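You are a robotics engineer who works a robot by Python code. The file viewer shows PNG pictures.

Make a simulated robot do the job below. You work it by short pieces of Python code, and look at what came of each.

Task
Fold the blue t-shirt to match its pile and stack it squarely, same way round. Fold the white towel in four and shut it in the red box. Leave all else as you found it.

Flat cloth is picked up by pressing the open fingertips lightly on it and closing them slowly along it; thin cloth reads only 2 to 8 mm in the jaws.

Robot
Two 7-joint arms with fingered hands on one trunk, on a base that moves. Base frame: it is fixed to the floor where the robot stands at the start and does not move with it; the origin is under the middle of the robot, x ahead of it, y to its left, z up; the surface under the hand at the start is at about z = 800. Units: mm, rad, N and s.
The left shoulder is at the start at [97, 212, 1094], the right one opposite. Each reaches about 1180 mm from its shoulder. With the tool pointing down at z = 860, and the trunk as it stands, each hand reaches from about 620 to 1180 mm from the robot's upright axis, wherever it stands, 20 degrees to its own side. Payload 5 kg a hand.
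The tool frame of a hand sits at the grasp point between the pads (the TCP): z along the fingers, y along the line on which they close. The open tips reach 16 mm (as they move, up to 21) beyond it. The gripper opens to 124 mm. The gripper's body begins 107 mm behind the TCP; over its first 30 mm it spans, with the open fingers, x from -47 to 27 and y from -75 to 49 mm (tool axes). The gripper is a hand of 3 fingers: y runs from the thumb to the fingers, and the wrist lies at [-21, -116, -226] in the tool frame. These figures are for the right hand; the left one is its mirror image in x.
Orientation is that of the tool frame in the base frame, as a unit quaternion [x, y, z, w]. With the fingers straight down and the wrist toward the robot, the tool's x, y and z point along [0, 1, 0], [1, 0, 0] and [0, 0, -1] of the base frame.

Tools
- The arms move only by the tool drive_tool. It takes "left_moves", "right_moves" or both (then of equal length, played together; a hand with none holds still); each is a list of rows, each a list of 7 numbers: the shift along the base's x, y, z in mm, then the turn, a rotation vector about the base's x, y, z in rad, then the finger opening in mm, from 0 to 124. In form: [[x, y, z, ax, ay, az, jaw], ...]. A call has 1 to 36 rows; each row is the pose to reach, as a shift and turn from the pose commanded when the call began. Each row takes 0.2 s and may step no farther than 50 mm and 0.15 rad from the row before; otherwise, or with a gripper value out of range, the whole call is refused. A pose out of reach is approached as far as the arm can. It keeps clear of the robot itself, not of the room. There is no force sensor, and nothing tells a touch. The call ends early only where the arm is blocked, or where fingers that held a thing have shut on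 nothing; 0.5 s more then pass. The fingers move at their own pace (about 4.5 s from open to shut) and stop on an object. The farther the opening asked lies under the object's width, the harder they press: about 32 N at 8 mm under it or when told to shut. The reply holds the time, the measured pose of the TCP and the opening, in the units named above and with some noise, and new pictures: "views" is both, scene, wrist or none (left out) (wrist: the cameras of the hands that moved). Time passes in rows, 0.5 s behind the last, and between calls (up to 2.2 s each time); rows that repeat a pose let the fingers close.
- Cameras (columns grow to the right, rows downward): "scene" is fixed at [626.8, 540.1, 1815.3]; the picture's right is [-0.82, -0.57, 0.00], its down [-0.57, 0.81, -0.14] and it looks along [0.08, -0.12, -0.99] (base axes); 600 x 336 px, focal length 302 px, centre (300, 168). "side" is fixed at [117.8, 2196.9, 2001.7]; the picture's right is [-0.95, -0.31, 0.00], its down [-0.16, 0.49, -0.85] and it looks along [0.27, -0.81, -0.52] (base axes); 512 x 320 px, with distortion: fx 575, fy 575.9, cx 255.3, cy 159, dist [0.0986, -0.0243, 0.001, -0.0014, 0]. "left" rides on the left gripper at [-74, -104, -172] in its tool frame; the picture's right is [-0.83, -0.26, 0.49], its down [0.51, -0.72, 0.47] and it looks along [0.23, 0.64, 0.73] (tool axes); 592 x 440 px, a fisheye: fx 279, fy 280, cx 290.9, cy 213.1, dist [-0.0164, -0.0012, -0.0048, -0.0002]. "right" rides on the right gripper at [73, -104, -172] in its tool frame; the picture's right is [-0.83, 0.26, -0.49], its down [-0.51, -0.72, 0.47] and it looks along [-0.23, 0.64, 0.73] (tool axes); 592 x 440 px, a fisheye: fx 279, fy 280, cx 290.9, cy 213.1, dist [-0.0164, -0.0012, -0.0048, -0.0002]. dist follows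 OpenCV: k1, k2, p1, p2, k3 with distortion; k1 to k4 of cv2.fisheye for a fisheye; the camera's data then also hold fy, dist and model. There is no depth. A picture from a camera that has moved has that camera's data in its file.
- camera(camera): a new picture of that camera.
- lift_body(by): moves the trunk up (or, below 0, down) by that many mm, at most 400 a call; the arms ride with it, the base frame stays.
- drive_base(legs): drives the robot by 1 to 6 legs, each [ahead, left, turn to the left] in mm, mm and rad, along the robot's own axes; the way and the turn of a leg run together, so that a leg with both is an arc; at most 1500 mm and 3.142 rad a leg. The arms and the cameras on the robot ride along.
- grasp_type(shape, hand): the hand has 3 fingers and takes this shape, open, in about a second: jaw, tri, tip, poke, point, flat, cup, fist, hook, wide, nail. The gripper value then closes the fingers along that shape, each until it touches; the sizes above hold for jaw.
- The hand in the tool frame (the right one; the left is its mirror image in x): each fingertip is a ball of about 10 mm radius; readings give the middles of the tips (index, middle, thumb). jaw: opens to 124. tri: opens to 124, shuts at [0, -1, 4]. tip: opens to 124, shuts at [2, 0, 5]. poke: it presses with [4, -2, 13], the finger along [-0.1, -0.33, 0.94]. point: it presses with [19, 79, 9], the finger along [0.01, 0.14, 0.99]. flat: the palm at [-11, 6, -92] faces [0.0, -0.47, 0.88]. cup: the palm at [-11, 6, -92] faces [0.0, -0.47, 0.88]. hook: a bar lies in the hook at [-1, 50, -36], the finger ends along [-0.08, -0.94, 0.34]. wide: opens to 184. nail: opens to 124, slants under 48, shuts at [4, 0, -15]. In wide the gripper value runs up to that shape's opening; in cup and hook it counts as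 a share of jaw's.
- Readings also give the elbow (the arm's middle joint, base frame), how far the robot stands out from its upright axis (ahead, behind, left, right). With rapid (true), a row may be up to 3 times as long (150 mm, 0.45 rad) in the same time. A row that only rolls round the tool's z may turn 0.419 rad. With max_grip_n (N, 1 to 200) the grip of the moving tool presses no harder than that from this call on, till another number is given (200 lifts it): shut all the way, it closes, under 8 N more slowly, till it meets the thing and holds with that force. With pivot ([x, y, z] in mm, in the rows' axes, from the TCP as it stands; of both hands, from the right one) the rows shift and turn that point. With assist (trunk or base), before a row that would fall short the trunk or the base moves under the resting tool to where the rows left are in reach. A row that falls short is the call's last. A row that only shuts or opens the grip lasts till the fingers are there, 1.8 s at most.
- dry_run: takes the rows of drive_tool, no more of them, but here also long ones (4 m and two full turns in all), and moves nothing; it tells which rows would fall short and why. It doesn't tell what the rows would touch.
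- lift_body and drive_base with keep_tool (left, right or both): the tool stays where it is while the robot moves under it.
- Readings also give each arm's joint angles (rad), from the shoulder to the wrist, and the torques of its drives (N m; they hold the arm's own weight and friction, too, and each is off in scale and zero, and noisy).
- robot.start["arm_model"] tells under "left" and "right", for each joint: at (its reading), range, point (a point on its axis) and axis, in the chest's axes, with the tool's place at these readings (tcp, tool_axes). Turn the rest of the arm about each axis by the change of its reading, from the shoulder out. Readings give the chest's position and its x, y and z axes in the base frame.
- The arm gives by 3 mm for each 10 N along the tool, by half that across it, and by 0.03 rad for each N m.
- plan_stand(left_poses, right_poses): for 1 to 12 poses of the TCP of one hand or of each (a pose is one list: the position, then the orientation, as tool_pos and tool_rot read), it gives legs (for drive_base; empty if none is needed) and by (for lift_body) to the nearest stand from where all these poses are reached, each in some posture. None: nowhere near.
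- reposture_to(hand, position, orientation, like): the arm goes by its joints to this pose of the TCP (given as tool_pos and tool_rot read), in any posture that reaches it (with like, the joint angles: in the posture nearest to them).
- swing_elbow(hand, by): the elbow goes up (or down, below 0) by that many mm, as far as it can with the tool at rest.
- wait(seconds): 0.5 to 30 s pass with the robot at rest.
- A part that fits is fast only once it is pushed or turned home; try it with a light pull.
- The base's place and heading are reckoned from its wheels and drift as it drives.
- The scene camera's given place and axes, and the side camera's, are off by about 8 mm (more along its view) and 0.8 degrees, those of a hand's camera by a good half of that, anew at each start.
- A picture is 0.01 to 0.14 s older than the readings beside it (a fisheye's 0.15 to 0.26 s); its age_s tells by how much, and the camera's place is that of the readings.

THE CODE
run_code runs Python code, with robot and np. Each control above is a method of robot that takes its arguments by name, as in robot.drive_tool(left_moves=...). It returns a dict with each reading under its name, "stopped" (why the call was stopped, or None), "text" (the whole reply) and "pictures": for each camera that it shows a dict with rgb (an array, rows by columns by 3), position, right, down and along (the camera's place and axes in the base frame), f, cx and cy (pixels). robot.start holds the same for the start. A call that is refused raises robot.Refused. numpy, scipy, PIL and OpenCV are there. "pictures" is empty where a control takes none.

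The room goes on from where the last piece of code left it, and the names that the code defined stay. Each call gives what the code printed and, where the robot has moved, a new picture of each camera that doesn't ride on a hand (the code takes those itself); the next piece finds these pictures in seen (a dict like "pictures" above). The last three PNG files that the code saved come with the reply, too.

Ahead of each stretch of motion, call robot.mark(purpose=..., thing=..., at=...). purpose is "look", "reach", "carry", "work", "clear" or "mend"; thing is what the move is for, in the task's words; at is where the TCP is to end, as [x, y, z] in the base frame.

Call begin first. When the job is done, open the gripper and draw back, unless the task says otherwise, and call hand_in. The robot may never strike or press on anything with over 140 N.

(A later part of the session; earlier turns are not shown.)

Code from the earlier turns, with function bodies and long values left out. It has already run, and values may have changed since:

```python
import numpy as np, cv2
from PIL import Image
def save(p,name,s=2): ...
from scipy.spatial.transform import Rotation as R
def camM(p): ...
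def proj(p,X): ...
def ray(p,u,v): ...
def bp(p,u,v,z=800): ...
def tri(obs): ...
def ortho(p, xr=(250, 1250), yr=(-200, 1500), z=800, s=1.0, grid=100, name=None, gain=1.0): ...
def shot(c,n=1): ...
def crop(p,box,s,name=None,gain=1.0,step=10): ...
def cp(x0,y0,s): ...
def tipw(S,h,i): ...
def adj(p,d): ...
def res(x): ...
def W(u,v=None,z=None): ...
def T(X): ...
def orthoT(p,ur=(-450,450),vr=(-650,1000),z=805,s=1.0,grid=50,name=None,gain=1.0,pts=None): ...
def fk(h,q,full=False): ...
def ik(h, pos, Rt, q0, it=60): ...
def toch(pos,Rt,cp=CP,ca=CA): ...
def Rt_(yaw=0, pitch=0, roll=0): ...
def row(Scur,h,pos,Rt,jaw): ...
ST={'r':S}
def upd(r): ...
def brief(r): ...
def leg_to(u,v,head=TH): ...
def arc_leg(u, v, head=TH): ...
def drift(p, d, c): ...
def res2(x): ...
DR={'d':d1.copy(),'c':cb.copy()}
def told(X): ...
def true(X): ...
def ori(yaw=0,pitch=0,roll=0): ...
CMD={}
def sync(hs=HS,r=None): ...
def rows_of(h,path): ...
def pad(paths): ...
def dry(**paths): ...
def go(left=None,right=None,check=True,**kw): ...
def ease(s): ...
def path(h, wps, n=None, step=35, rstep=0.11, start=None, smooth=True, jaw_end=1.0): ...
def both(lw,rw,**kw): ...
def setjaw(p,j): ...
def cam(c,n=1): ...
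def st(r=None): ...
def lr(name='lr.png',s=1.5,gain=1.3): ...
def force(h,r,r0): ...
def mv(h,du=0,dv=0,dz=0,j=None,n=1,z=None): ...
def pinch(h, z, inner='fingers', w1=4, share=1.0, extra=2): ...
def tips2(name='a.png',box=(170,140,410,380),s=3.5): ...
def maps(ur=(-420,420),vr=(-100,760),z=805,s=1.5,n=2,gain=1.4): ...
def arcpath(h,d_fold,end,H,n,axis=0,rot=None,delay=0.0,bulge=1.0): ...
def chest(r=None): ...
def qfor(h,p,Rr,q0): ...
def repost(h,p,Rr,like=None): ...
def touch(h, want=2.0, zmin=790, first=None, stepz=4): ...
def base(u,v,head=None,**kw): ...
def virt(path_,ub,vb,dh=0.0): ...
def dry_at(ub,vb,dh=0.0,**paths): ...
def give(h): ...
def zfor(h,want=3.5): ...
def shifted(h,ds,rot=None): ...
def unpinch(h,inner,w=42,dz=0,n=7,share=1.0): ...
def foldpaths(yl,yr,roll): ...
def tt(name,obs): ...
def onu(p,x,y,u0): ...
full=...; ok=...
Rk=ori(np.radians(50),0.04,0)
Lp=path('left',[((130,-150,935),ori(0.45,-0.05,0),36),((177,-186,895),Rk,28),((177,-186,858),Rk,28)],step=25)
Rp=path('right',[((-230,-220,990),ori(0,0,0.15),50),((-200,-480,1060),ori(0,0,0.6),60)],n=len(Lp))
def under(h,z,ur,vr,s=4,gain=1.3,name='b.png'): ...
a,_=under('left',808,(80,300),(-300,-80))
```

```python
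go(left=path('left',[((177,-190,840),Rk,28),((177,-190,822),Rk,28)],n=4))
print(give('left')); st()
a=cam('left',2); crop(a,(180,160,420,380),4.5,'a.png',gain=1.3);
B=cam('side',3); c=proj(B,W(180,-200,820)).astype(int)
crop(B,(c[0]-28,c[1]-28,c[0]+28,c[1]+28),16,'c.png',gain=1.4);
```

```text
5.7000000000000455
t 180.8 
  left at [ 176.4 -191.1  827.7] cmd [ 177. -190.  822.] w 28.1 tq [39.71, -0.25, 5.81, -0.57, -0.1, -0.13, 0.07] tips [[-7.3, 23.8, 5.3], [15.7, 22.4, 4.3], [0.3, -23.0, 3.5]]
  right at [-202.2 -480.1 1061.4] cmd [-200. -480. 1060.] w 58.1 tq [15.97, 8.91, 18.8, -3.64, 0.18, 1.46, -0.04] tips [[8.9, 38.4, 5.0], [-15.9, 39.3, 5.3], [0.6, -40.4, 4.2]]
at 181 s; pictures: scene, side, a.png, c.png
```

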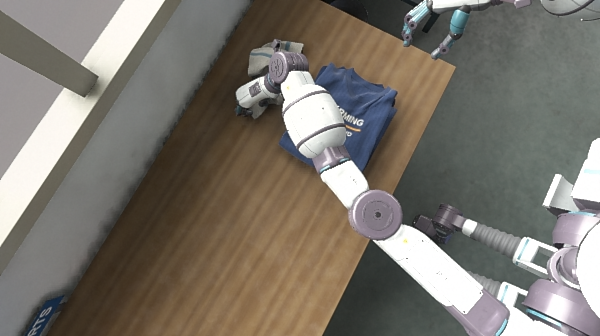

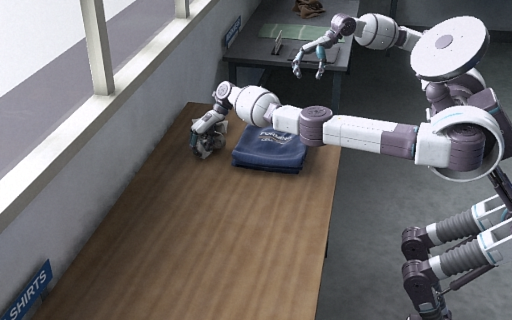

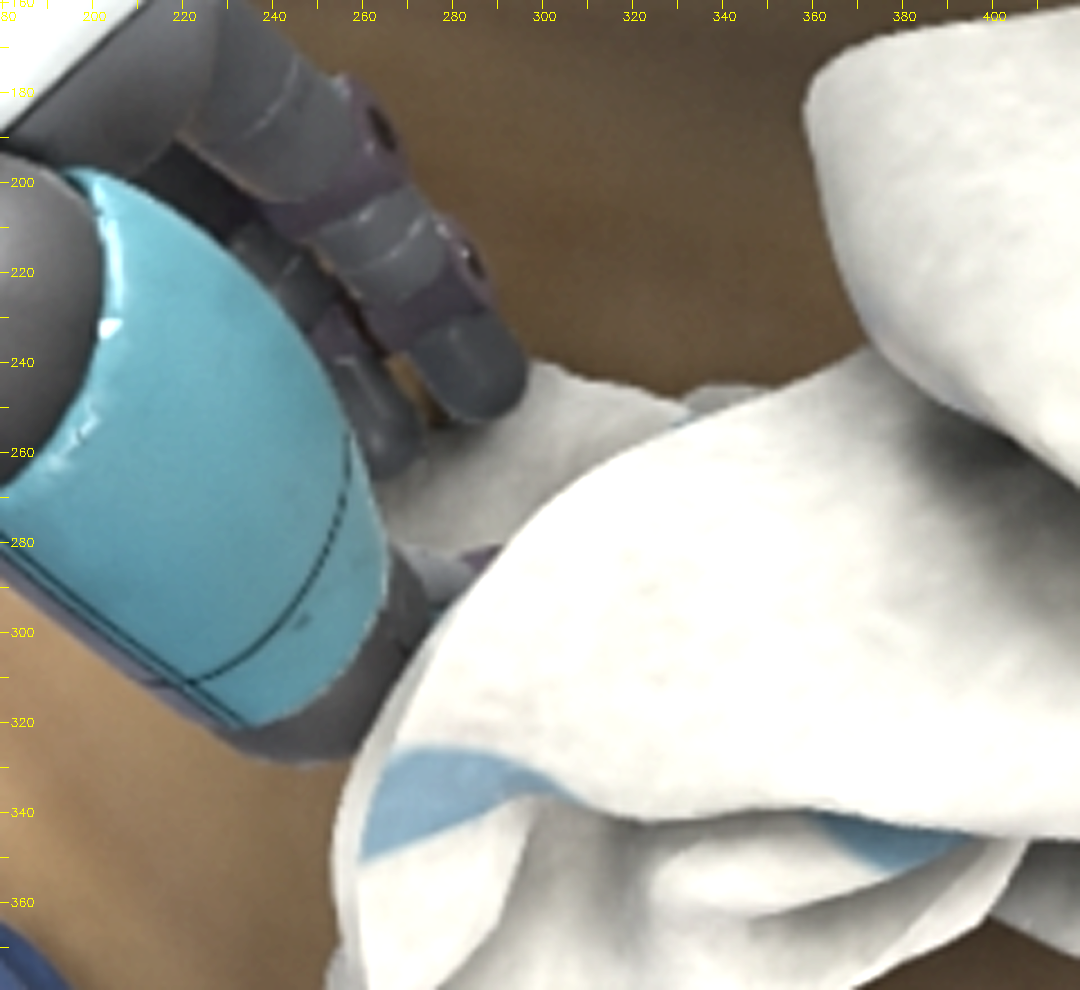

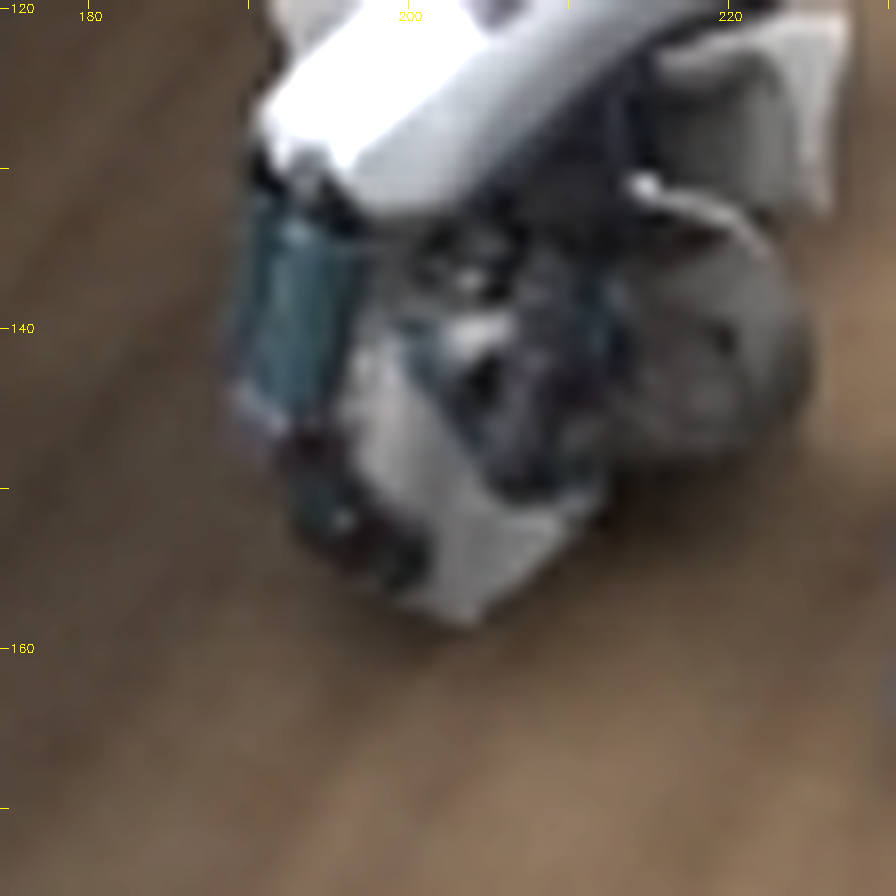

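```python
r=ST['r']; Rm=R.from_rotvec([0,0,DR['d'][2]])*R.from_quat(r['left_tool_rot'])
print((CMD['left'][1].inv()*Rm).as_rotvec().round(4))
print([T(true(tipw(r,'left',i))).round(1).tolist() for i in range(3)], list(ST.keys()))
im=crop(a,(230,210,350,300),10,None,gain=1.8); Image.fromarray(im).save('a.png')
```

```text
[ 0.0059 -0.0024  0.0017]
[[197.5, -177.5, 823.2], [179.0, -163.8, 824.1], [161.5, -208.4, 823.4]] ['r']
at 181 s; pictures: a.png
```

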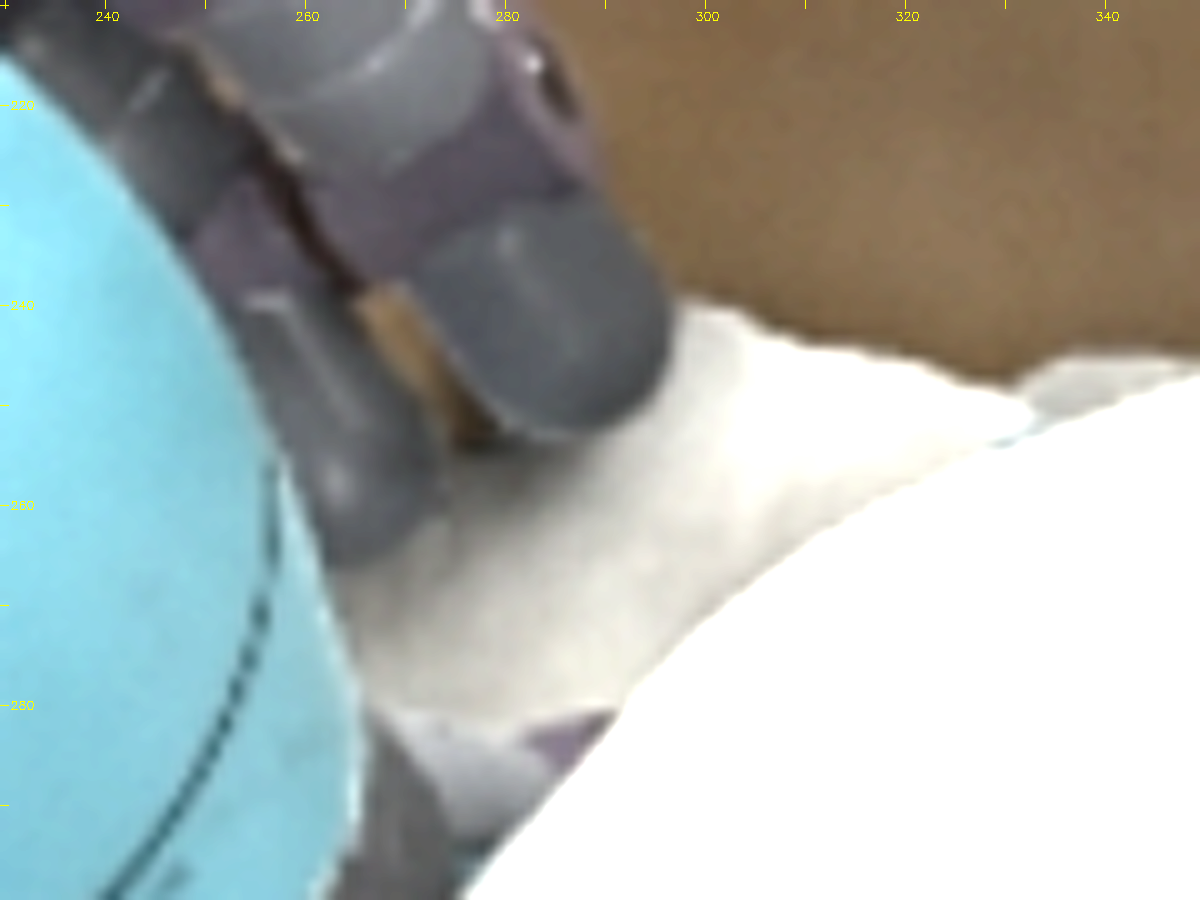

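```python
Rk=ori(np.radians(50),-0.03,0)
first=[(np.array([177,-190,822.]),Rk,28)]
old=CMD['left']; CMD['left']=first[0]; Pn=pinch('left',822,inner='thumb',extra=2); CMD['left']=old
go(left=first+Pn,check=False); st(); print(give('left'))
a=cam('left',2); crop(a,(180,160,420,380),4.5,'a.png',gain=1.3);
```

```text
t 182.9 
  left at [ 170.2 -198.9  825.7] cmd [ 169.3 -199.2  822. ] w 8.0 tq [43.36, -3.09, 8.28, 0.31, 0.02, 0.52, 0.17] tips [[-11.6, 11.8, 3.3], [15.1, 11.9, 2.6], [-0.6, -7.7, 1.3]]
  right at [-201.7 -479.9 1061.2] cmd [-200. -480. 1060.] w 58.1 tq [15.97, 8.6, 19.11, -3.81, 0.21, 1.43, -0.02] tips [[8.9, 38.4, 5.0], [-15.9, 39.3, 5.3], [0.6, -40.4, 4.2]]
3.7000000000000455
at 183 s; pictures: scene, side, a.png
```

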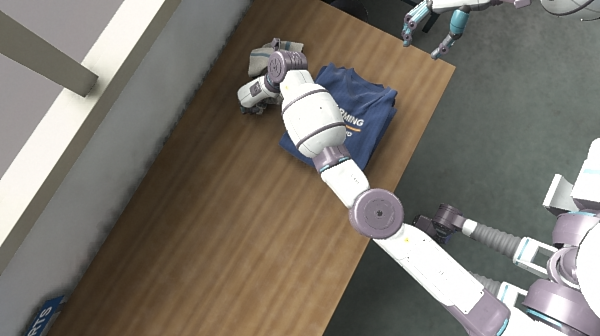

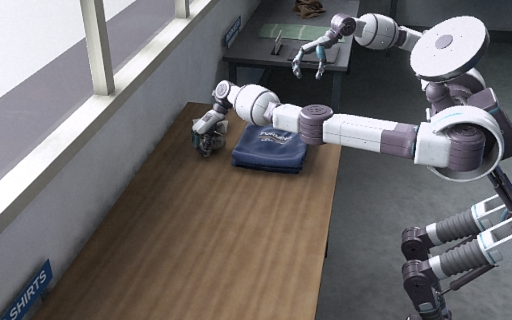

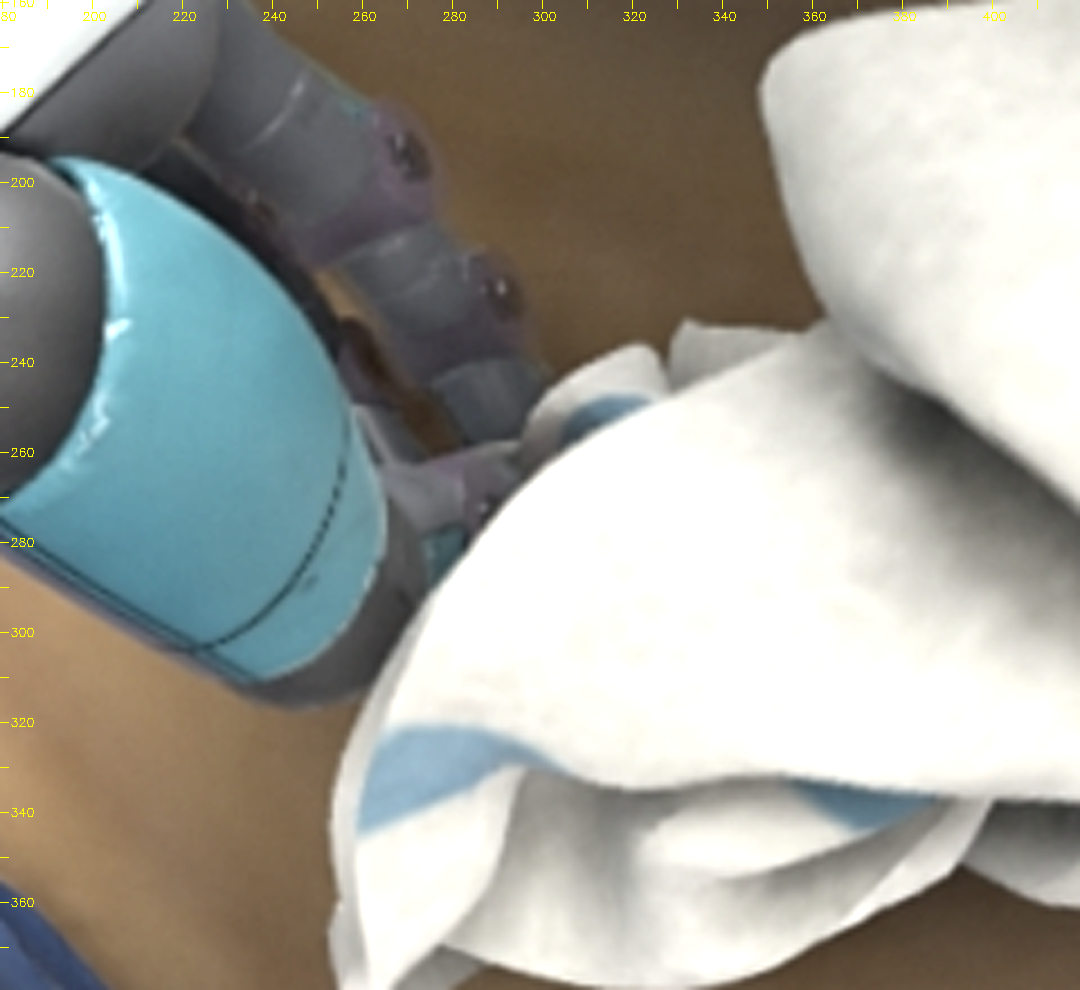

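```python
robot.mark(purpose='carry',thing='white towel',at=W(165,-120,920).tolist())
go(left=path('left',[((168,-190,850),Rk,0),((165,-120,920),ori(0.6,0.05,0),0)],step=22)); st()
a=cam('left',2); crop(a,(100,100,520,440),3,'a.png',gain=1.3);
B=cam('side',3); c=proj(B,W(180,-170,860)).astype(int)
crop(B,(c[0]-35,c[1]-35,c[0]+35,c[1]+35),13,'c.png',gain=1.4);
```

```text
t 185.7 
  left at [ 165.9 -120.2  920.6] cmd [ 165. -120.  920.] w 0.4 tq [49.62, -0.36, 16.1, -0.81, -1.41, 0.32, 0.15] tips [[-11.5, 8.8, 4.7], [16.0, 8.0, 3.5], [6.0, -1.2, 0.0]]
  right at [-201.1 -480.1 1060.9] cmd [-200. -480. 1060.] w 58.1 tq [16.33, 7.99, 18.88, -3.61, 0.12, 1.33, 0.01] tips [[8.9, 38.4, 5.0], [-15.9, 39.3, 5.3], [0.6, -40.4, 4.2]]
at 186 s; pictures: scene, side, a.png, c.png
```

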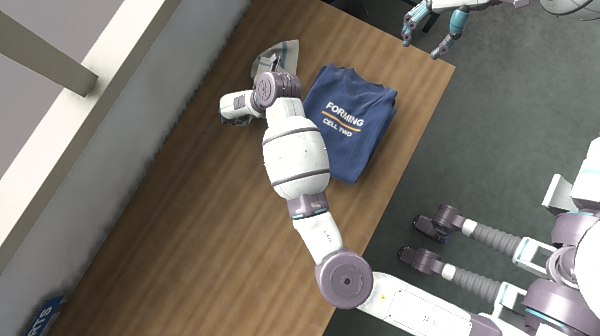

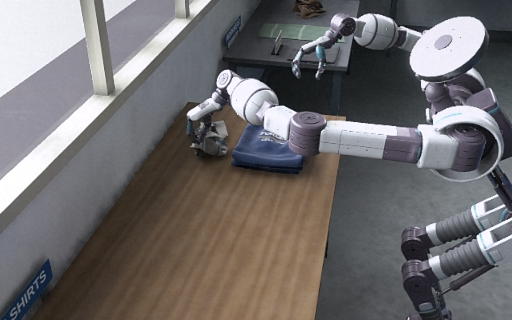

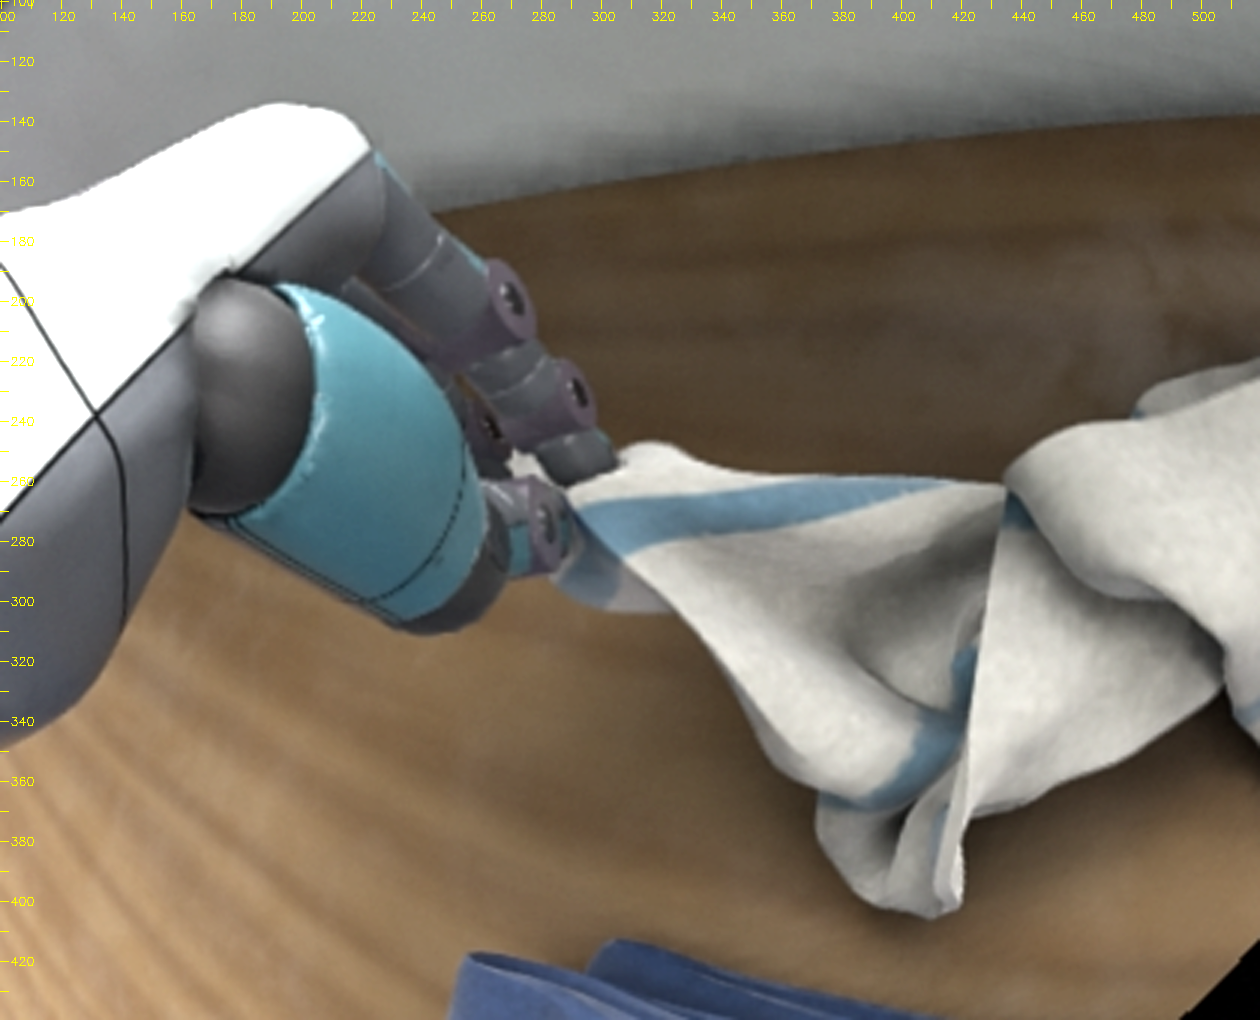

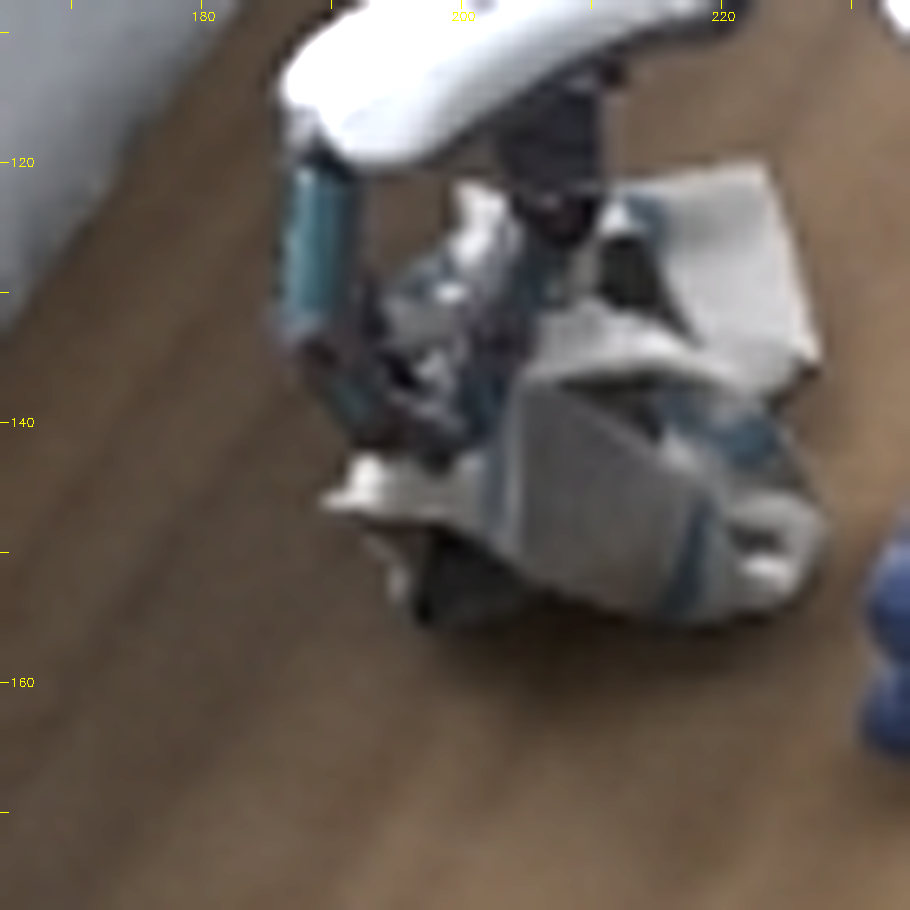

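```python
robot.mark(purpose='carry',thing='white towel',at=W(20,90,1420).tolist())
Lp=path('left',[((170,-30,1130),ori(0.3,0.3,0),0),((130,60,1350),ori(0.1,0.6,0),0),((20,90,1420),ori(0,0.7,0),0)],step=35)
print(len(Lp))
go(left=Lp); st(); print(ST['r']['left_joint angles'])
a,b=lr()
```

```text
22
t 191.2 
  left at [  20.4   89.2 1420.5] cmd [  20.   90. 1420.] w 0.0 tq [34.36, -7.72, 16.12, -5.8, -1.38, 1.1, 0.38] tips [[-11.5, 8.8, 4.7], [16.0, 8.0, 3.5], [5.2, -2.3, 0.5]]
  right at [-200.9 -479.9 1060.8] cmd [-200. -480. 1060.] w 58.1 tq [16.45, 7.44, 18.87, -3.41, 0.09, 1.39, -0.01] tips [[8.9, 38.4, 5.0], [-15.9, 39.3, 5.3], [0.6, -40.4, 4.2]]
[2.658, 0.787, -1.283, 1.621, 0.935, -1.248, 0.85]
at 192 s; pictures: scene, side, lr.png
```

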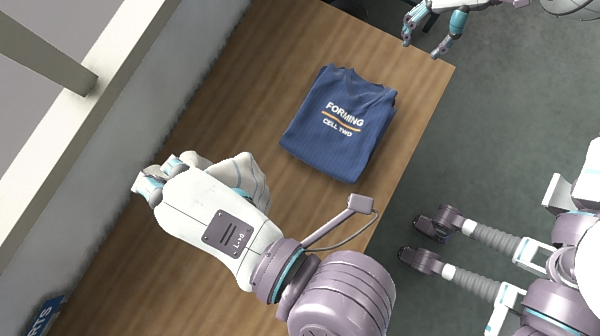

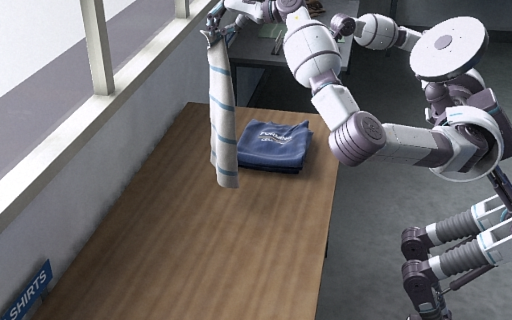

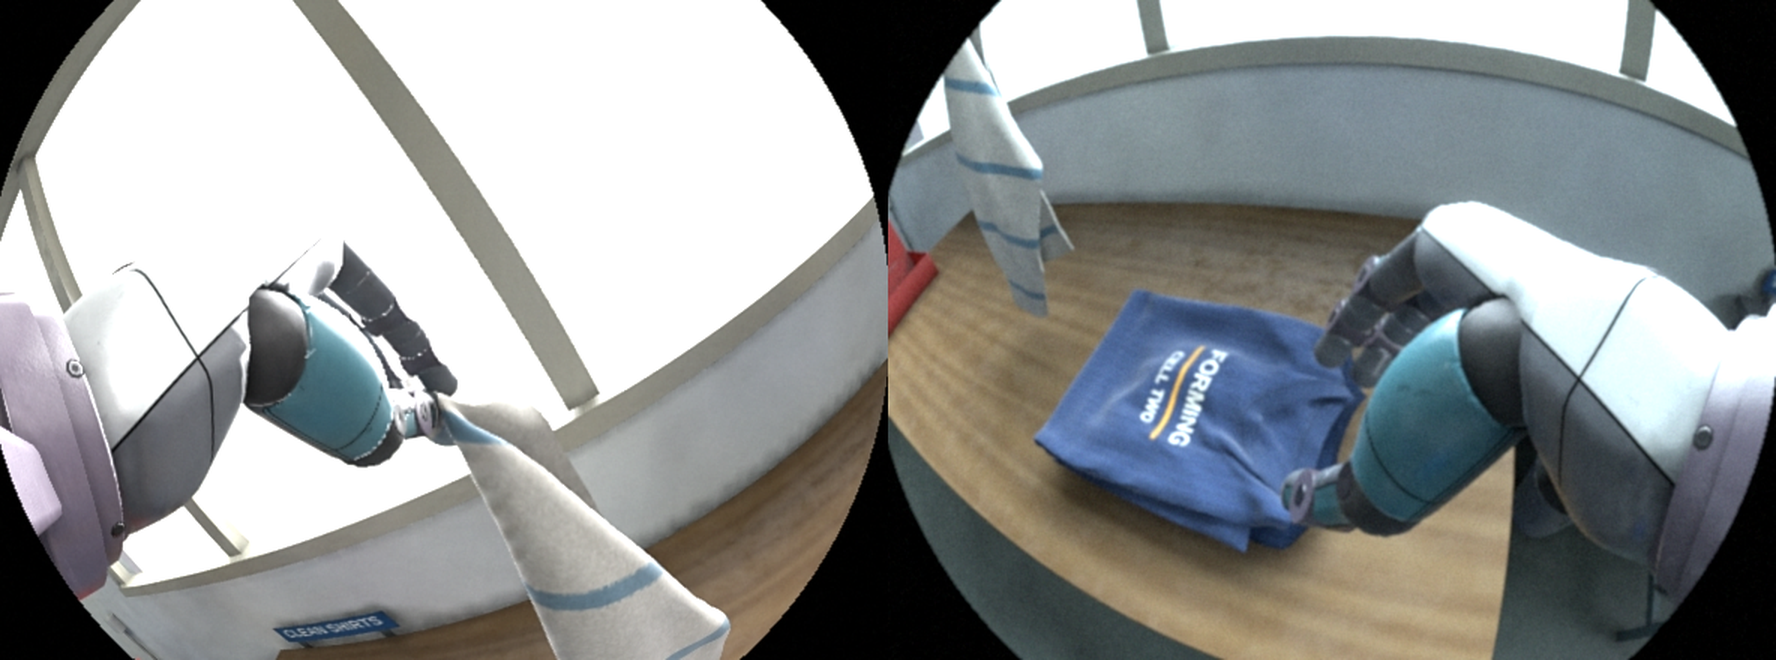

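```python
B=cam('side',3); b=cam('right',3); A=cam('scene',3); a=cam('left',2)
i1=crop(B,(185,15,265,200),6,None,gain=1.3)
i2=crop(b,(15,10,145,225),5,None,gain=1.5)
H=max(i1.shape[0],i2.shape[0]); padv=lambda im:np.vstack([im,np.zeros((H-im.shape[0],im.shape[1],3),np.uint8)])
Image.fromarray(np.hstack([padv(i1),padv(i2)])).save('a.png')
orthoT(A,(-320,120),(-540,-30),z=855,s=2,name='m1.png',gain=1.5);
crop(A,(120,135,290,235),6,'c.png',gain=1.1);
```

```text
at 196 s; pictures: a.png, m1.png, c.png
```

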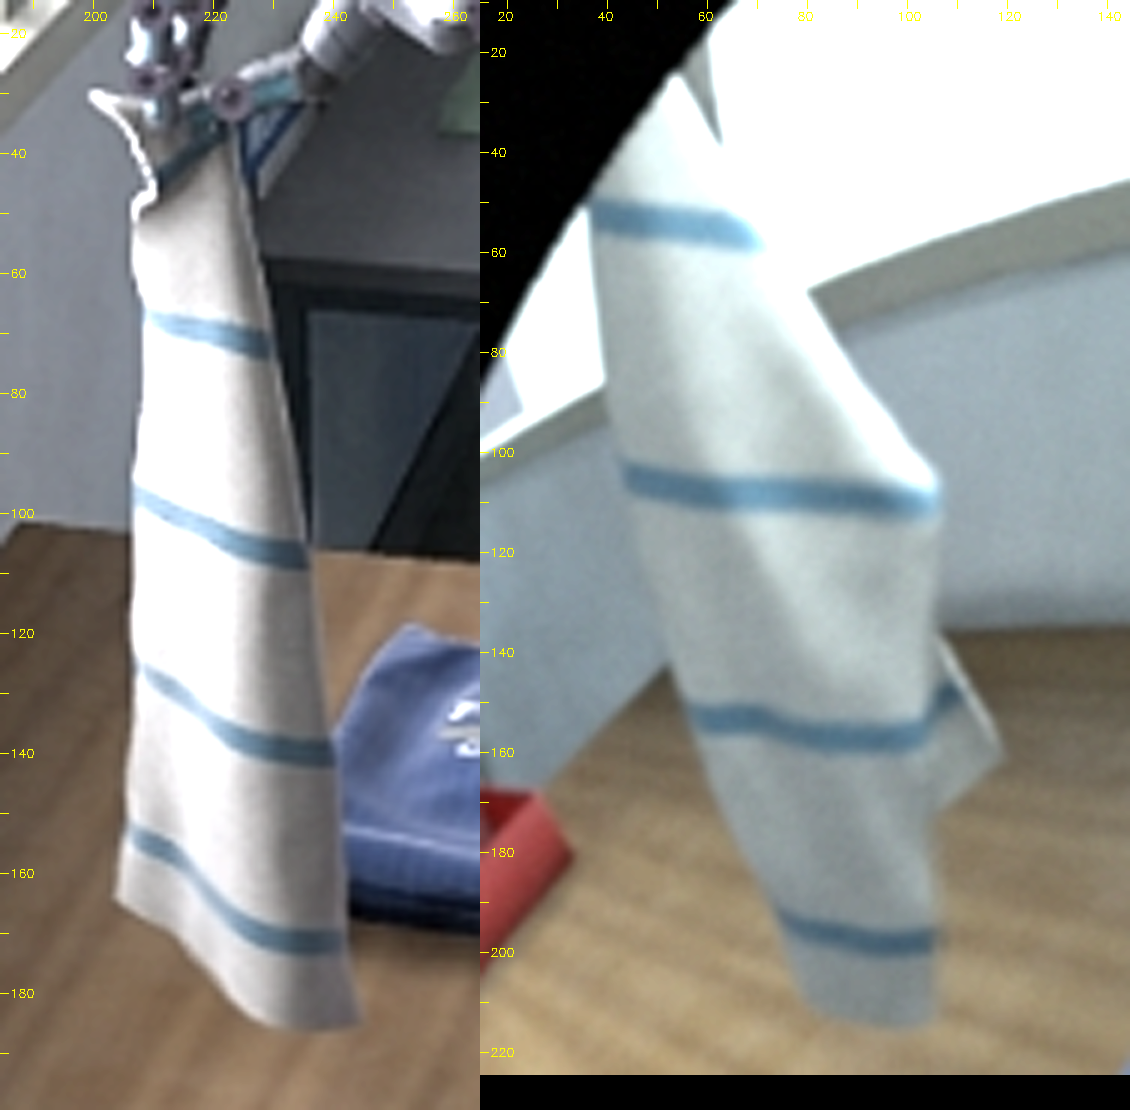

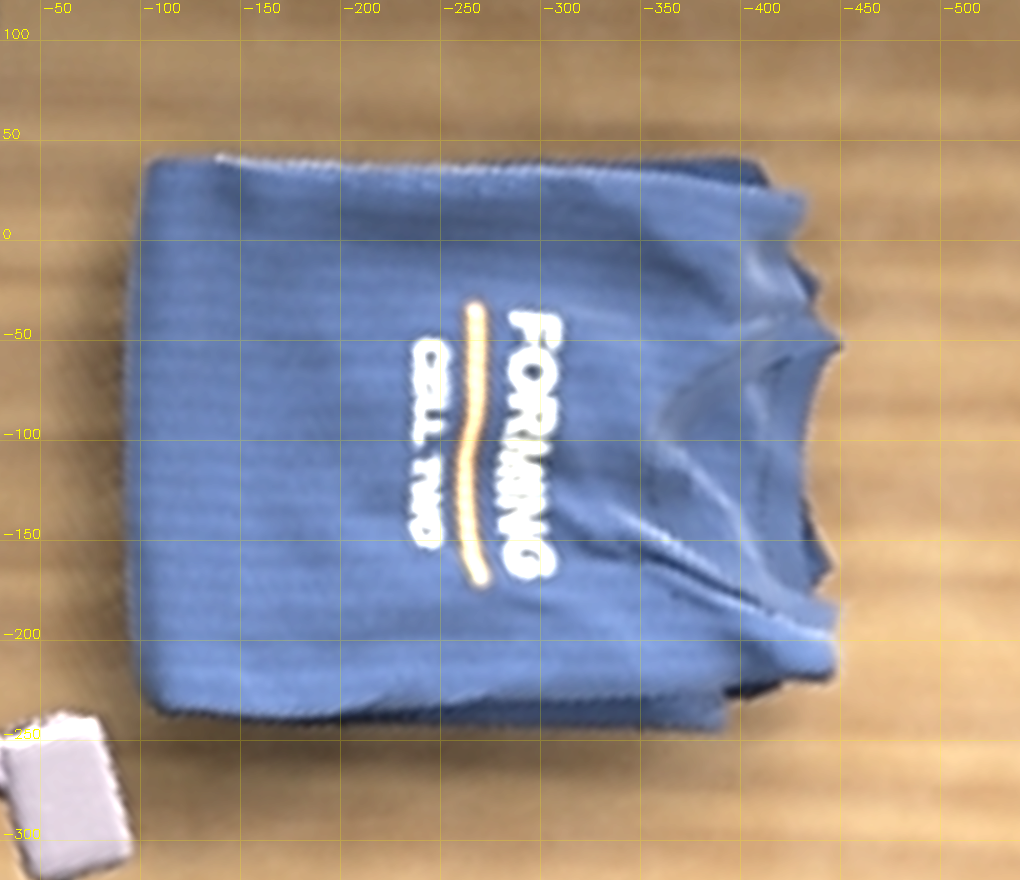

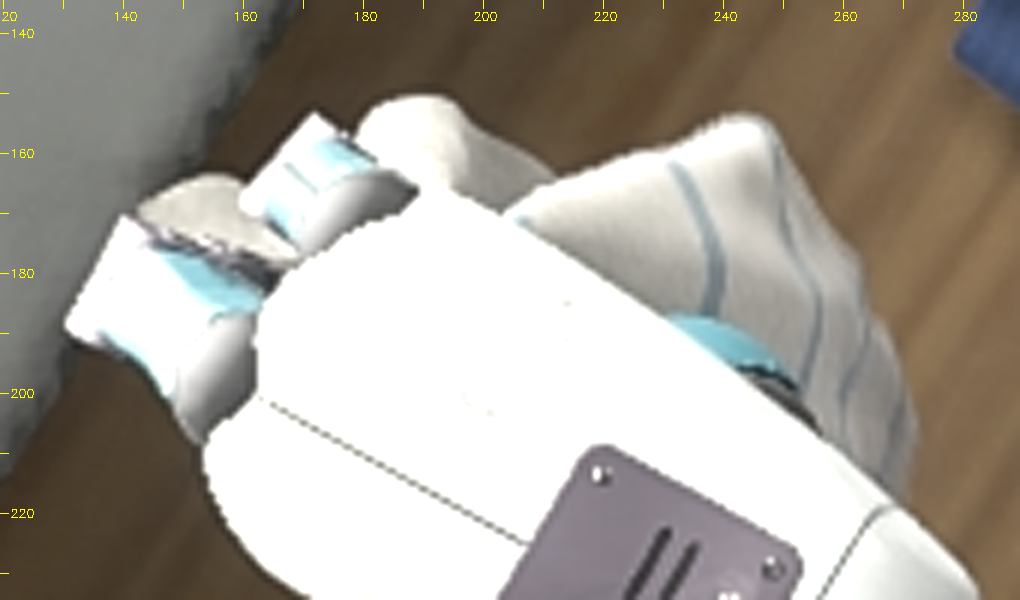

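```python
tt('bottom',[(B,243.5,185),(b,104,214)])
tt('stripe5 r',[(B,241,171),(b,103,198)])
tt('stripe4 r',[(B,239.5,140),(b,103,157)])
tt('stripe3 r',[(B,235,107),(b,106,109),(A,248,155)])
def onv(p,x,y,v0):
    o=T(p['position']); d=T(p['position']+ray(p,x,y))-o; return (o+d*(v0-o[1])/d[1]).round(0)
for xy in [(199,30),(207,50),(208,67),(206.5,96),(206.5,126),(205.5,154),(204,164)]: print('left edge',xy,onv(B,*xy,110))
for v0 in (0,40,80): print('corner',v0,onv(b,119,161,v0))
print(T(b['position']))
B=cam('side',3); b=cam('right',3); a=cam('left',3)
crop(a,(270,230,520,440),5,'a.png',gain=1.1)
crop(b,(15,10,145,225),5,'b.png',gain=1.5);
```

```text
bottom [-45.  63. 848.] [3.4 3.4]
stripe5 r [-32.  43. 893.] [3.4 3.4]
stripe4 r [-11.  -9. 995.] [9. 9.]
stripe3 r [  29.  -25. 1100.] [27.8 15.2 24.8]
left edge (199, 30) [  77.  110. 1425.]
left edge (207, 50) [  55.  110. 1364.]
left edge (208, 67) [  54.  110. 1308.]
left edge (206.5, 96) [  63.  110. 1207.]
left edge (206.5, 126) [  67.  110. 1097.]
left edge (205.5, 154) [ 75. 110. 987.]
left edge (204, 164) [ 82. 110. 946.]
corner 0 [ 37.   0. 957.]
corner 40 [ 63.  40. 934.]
corner 80 [ 89.  80. 912.]
[-300.3598272  -516.54002392 1243.67868801]
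at 198 s; pictures: a.png, b.png
```

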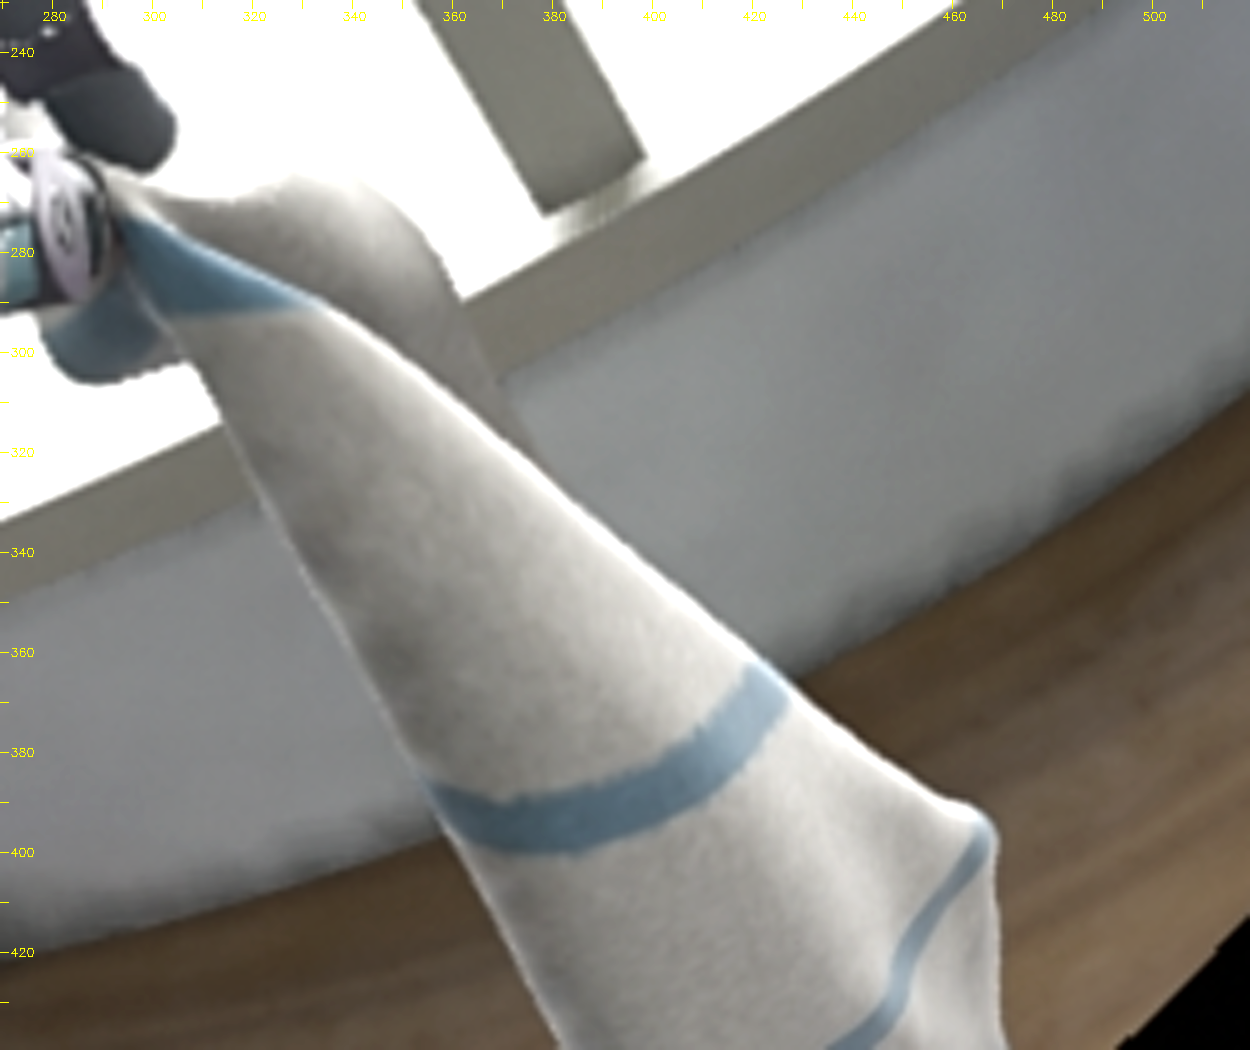

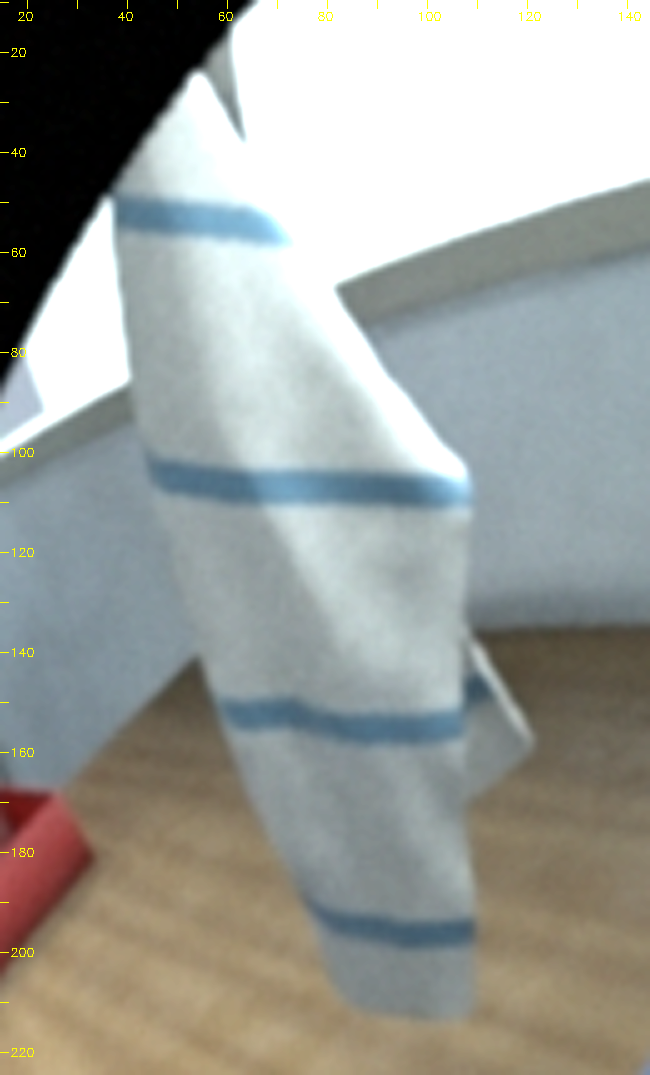

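```python
robot.mark(purpose='carry',thing='white towel',at=W(-30,545,1420).tolist())
base(-900,330); st()
for y in (-0.9,-1.2,-1.5):
    Lp=path('left',[((-60,470,1420),ori(y,0.5,0),0)],step=20)
    Rp=path('right',[((-120,180,1140),ori(0,0,1.2),70)],n=len(Lp))
    print(y,len(Lp),dry(left=Lp,right=Rp))
```

```text
base [-904.  332.    0.] 0.14 None
t 202.7 
  left at [ -33.   557.2 1419.9] cmd [ -33.   557.2 1419.9] w 0.0 tq [35.29, -6.05, 16.09, -4.8, -1.55, 1.1, 0.45] tips [[-11.5, 8.8, 4.7], [16.0, 8.0, 3.5], [5.2, -2.3, 0.5]]
  right at [-248.7  -14.2 1060.5] cmd [-248.7  -14.2 1060.5] w 58.1 tq [15.97, 7.72, 18.81, -3.63, 0.28, 1.49, -0.05] tips [[8.9, 38.4, 5.0], [-15.9, 39.3, 5.3], [0.6, -40.4, 4.2]]
-0.9 11 True
-1.2 14 True
-1.5 18 True
at 203 s; pictures: scene, side
```

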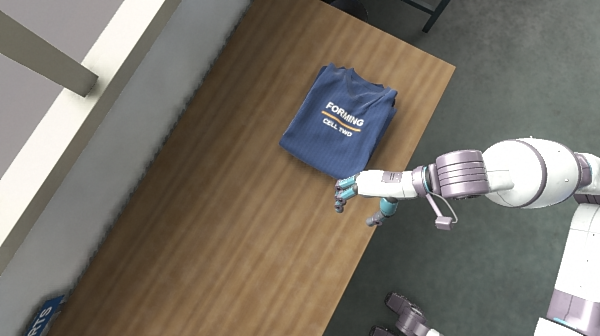

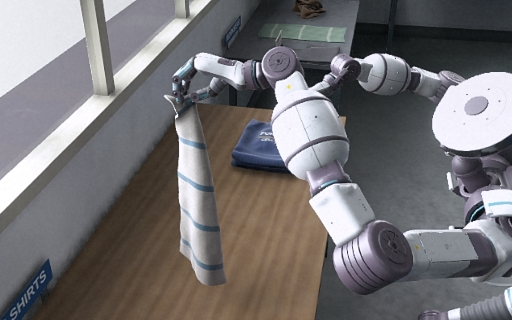

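```python
robot.mark(purpose='reach',thing='white towel',at=W(-70,400,1150).tolist())
Lp=path('left',[((-60,470,1420),ori(-1.2,0.5,0),0)],step=20)
Rp=path('right',[((-120,200,1140),ori(0,0,1.3),70)],n=len(Lp))
go(left=Lp,right=Rp); st(); print(ST['r']['left_joint angles'],ST['r']['right_joint angles'])
a,b=lr()
```

```text
t 207.4 
  left at [ -59.7  470.8 1419.9] cmd [ -60.  470. 1420.] w 0.0 tq [42.32, -4.45, 12.14, 2.71, 0.82, 1.53, 0.34] tips [[-10.0, 9.6, 4.5], [15.0, 8.0, 3.7], [5.2, -2.3, 0.5]]
  right at [-118.6  200.7 1139.4] cmd [-120.  200. 1140.] w 68.8 tq [29.78, 6.32, 20.86, -1.0, 0.22, 1.69, -0.14] tips [[8.0, 43.5, 6.0], [-15.3, 44.6, 4.8], [0.2, -45.2, 3.4]]
[2.513, 0.543, -0.946, 0.99, 2.047, -1.41, -0.511] [1.888, 1.108, -1.002, 1.911, 1.78, -0.552, 1.169]
at 208 s; pictures: scene, side, lr.png
```

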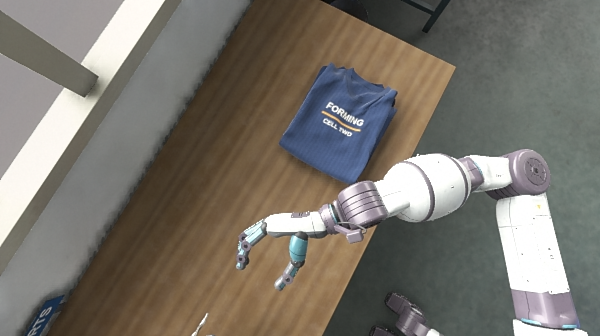

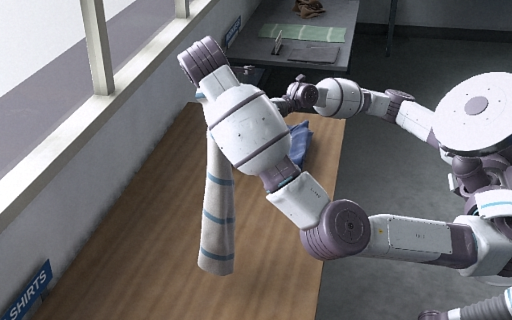

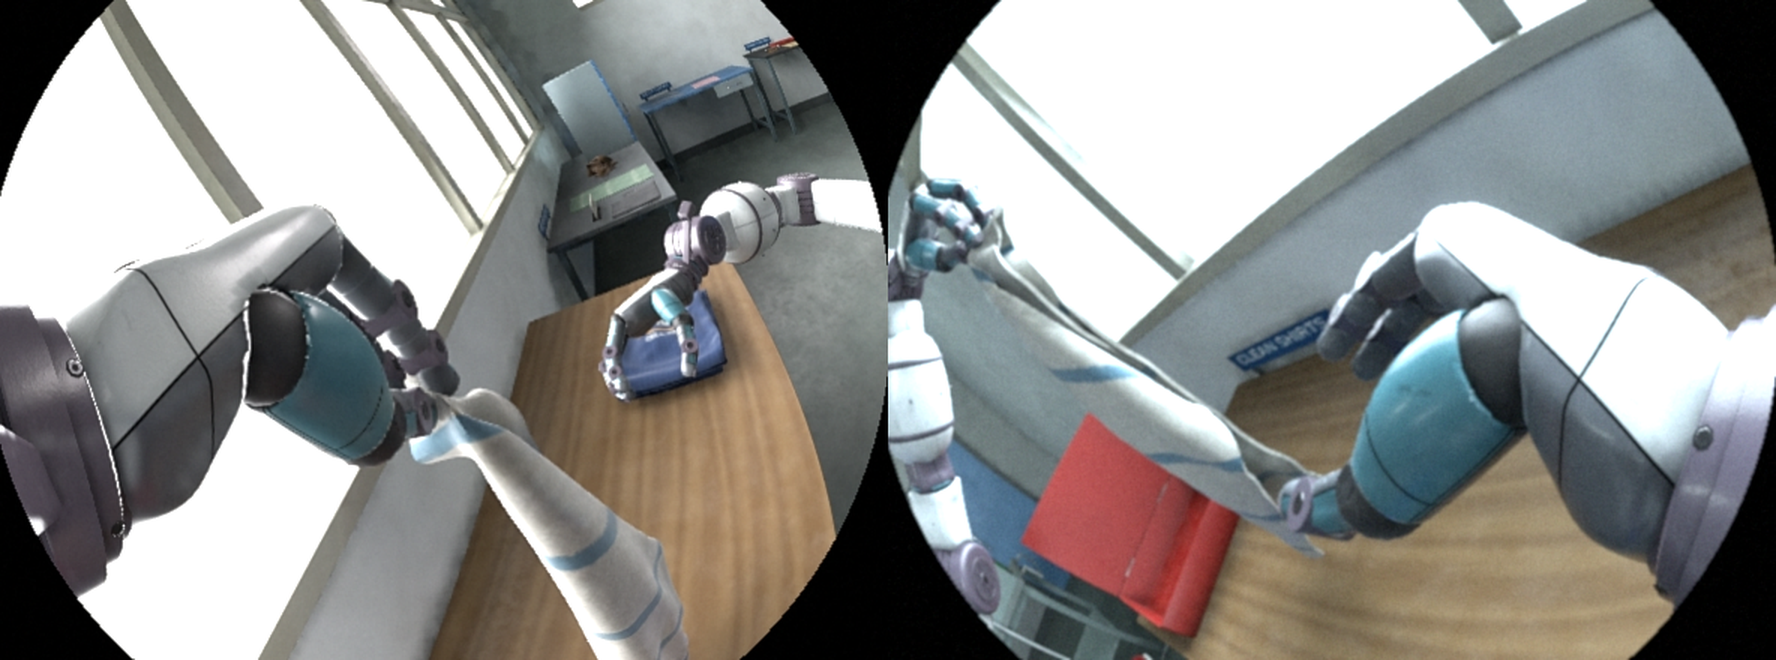

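```python
def upv(p,target,f=900,size=(700,1000),gain=1.2,name=None):
    al=W(np.array(target,float))-p['position']; al/=np.linalg.norm(al)
    rt=np.cross(al,[0,0,1]); rt/=np.linalg.norm(rt); dn=np.cross(al,rt)
    w,h=size; xx,yy=np.meshgrid(np.arange(w)-w/2,np.arange(h)-h/2)
    D=al+xx[...,None]/f*rt+yy[...,None]/f*dn
    uv=proj(p,p['position']+D*1000).astype(np.float32)
    im=cv2.remap(p['rgb'],uv[...,0],uv[...,1],cv2.INTER_CUBIC)
    im=np.ascontiguousarray(np.clip(im.astype(float)*gain,0,255).astype(np.uint8))
    q=dict(position=p['position'],right=rt,down=dn,along=al,f=f,cx=w/2,cy=h/2,rgb=im)
    if name: Image.fromarray(im).save(name)
    return q
def hs(ims,name):
    H=max(i.shape[0] for i in ims)
    Image.fromarray(np.hstack([np.vstack([i,np.zeros((H-i.shape[0],i.shape[1],3),np.uint8)]) for i in ims])).save(name)
b=cam('right',1); a=cam('left',1); B=cam('side',2); A=cam('scene',2)
qb=upv(b,(-60,470,1180),f=800,size=(600,1100)); qa=upv(a,(-60,440,1180),f=700,size=(600,1100))
hs([qb['rgb'],qa['rgb']],'a.png')
hs([crop(B,(180,70,260,290),5,None,gain=1.3),crop(A,(170,290,250,336),8,None,gain=1.3)],'b.png')
```

```text
at 211 s; pictures: a.png, b.png
```

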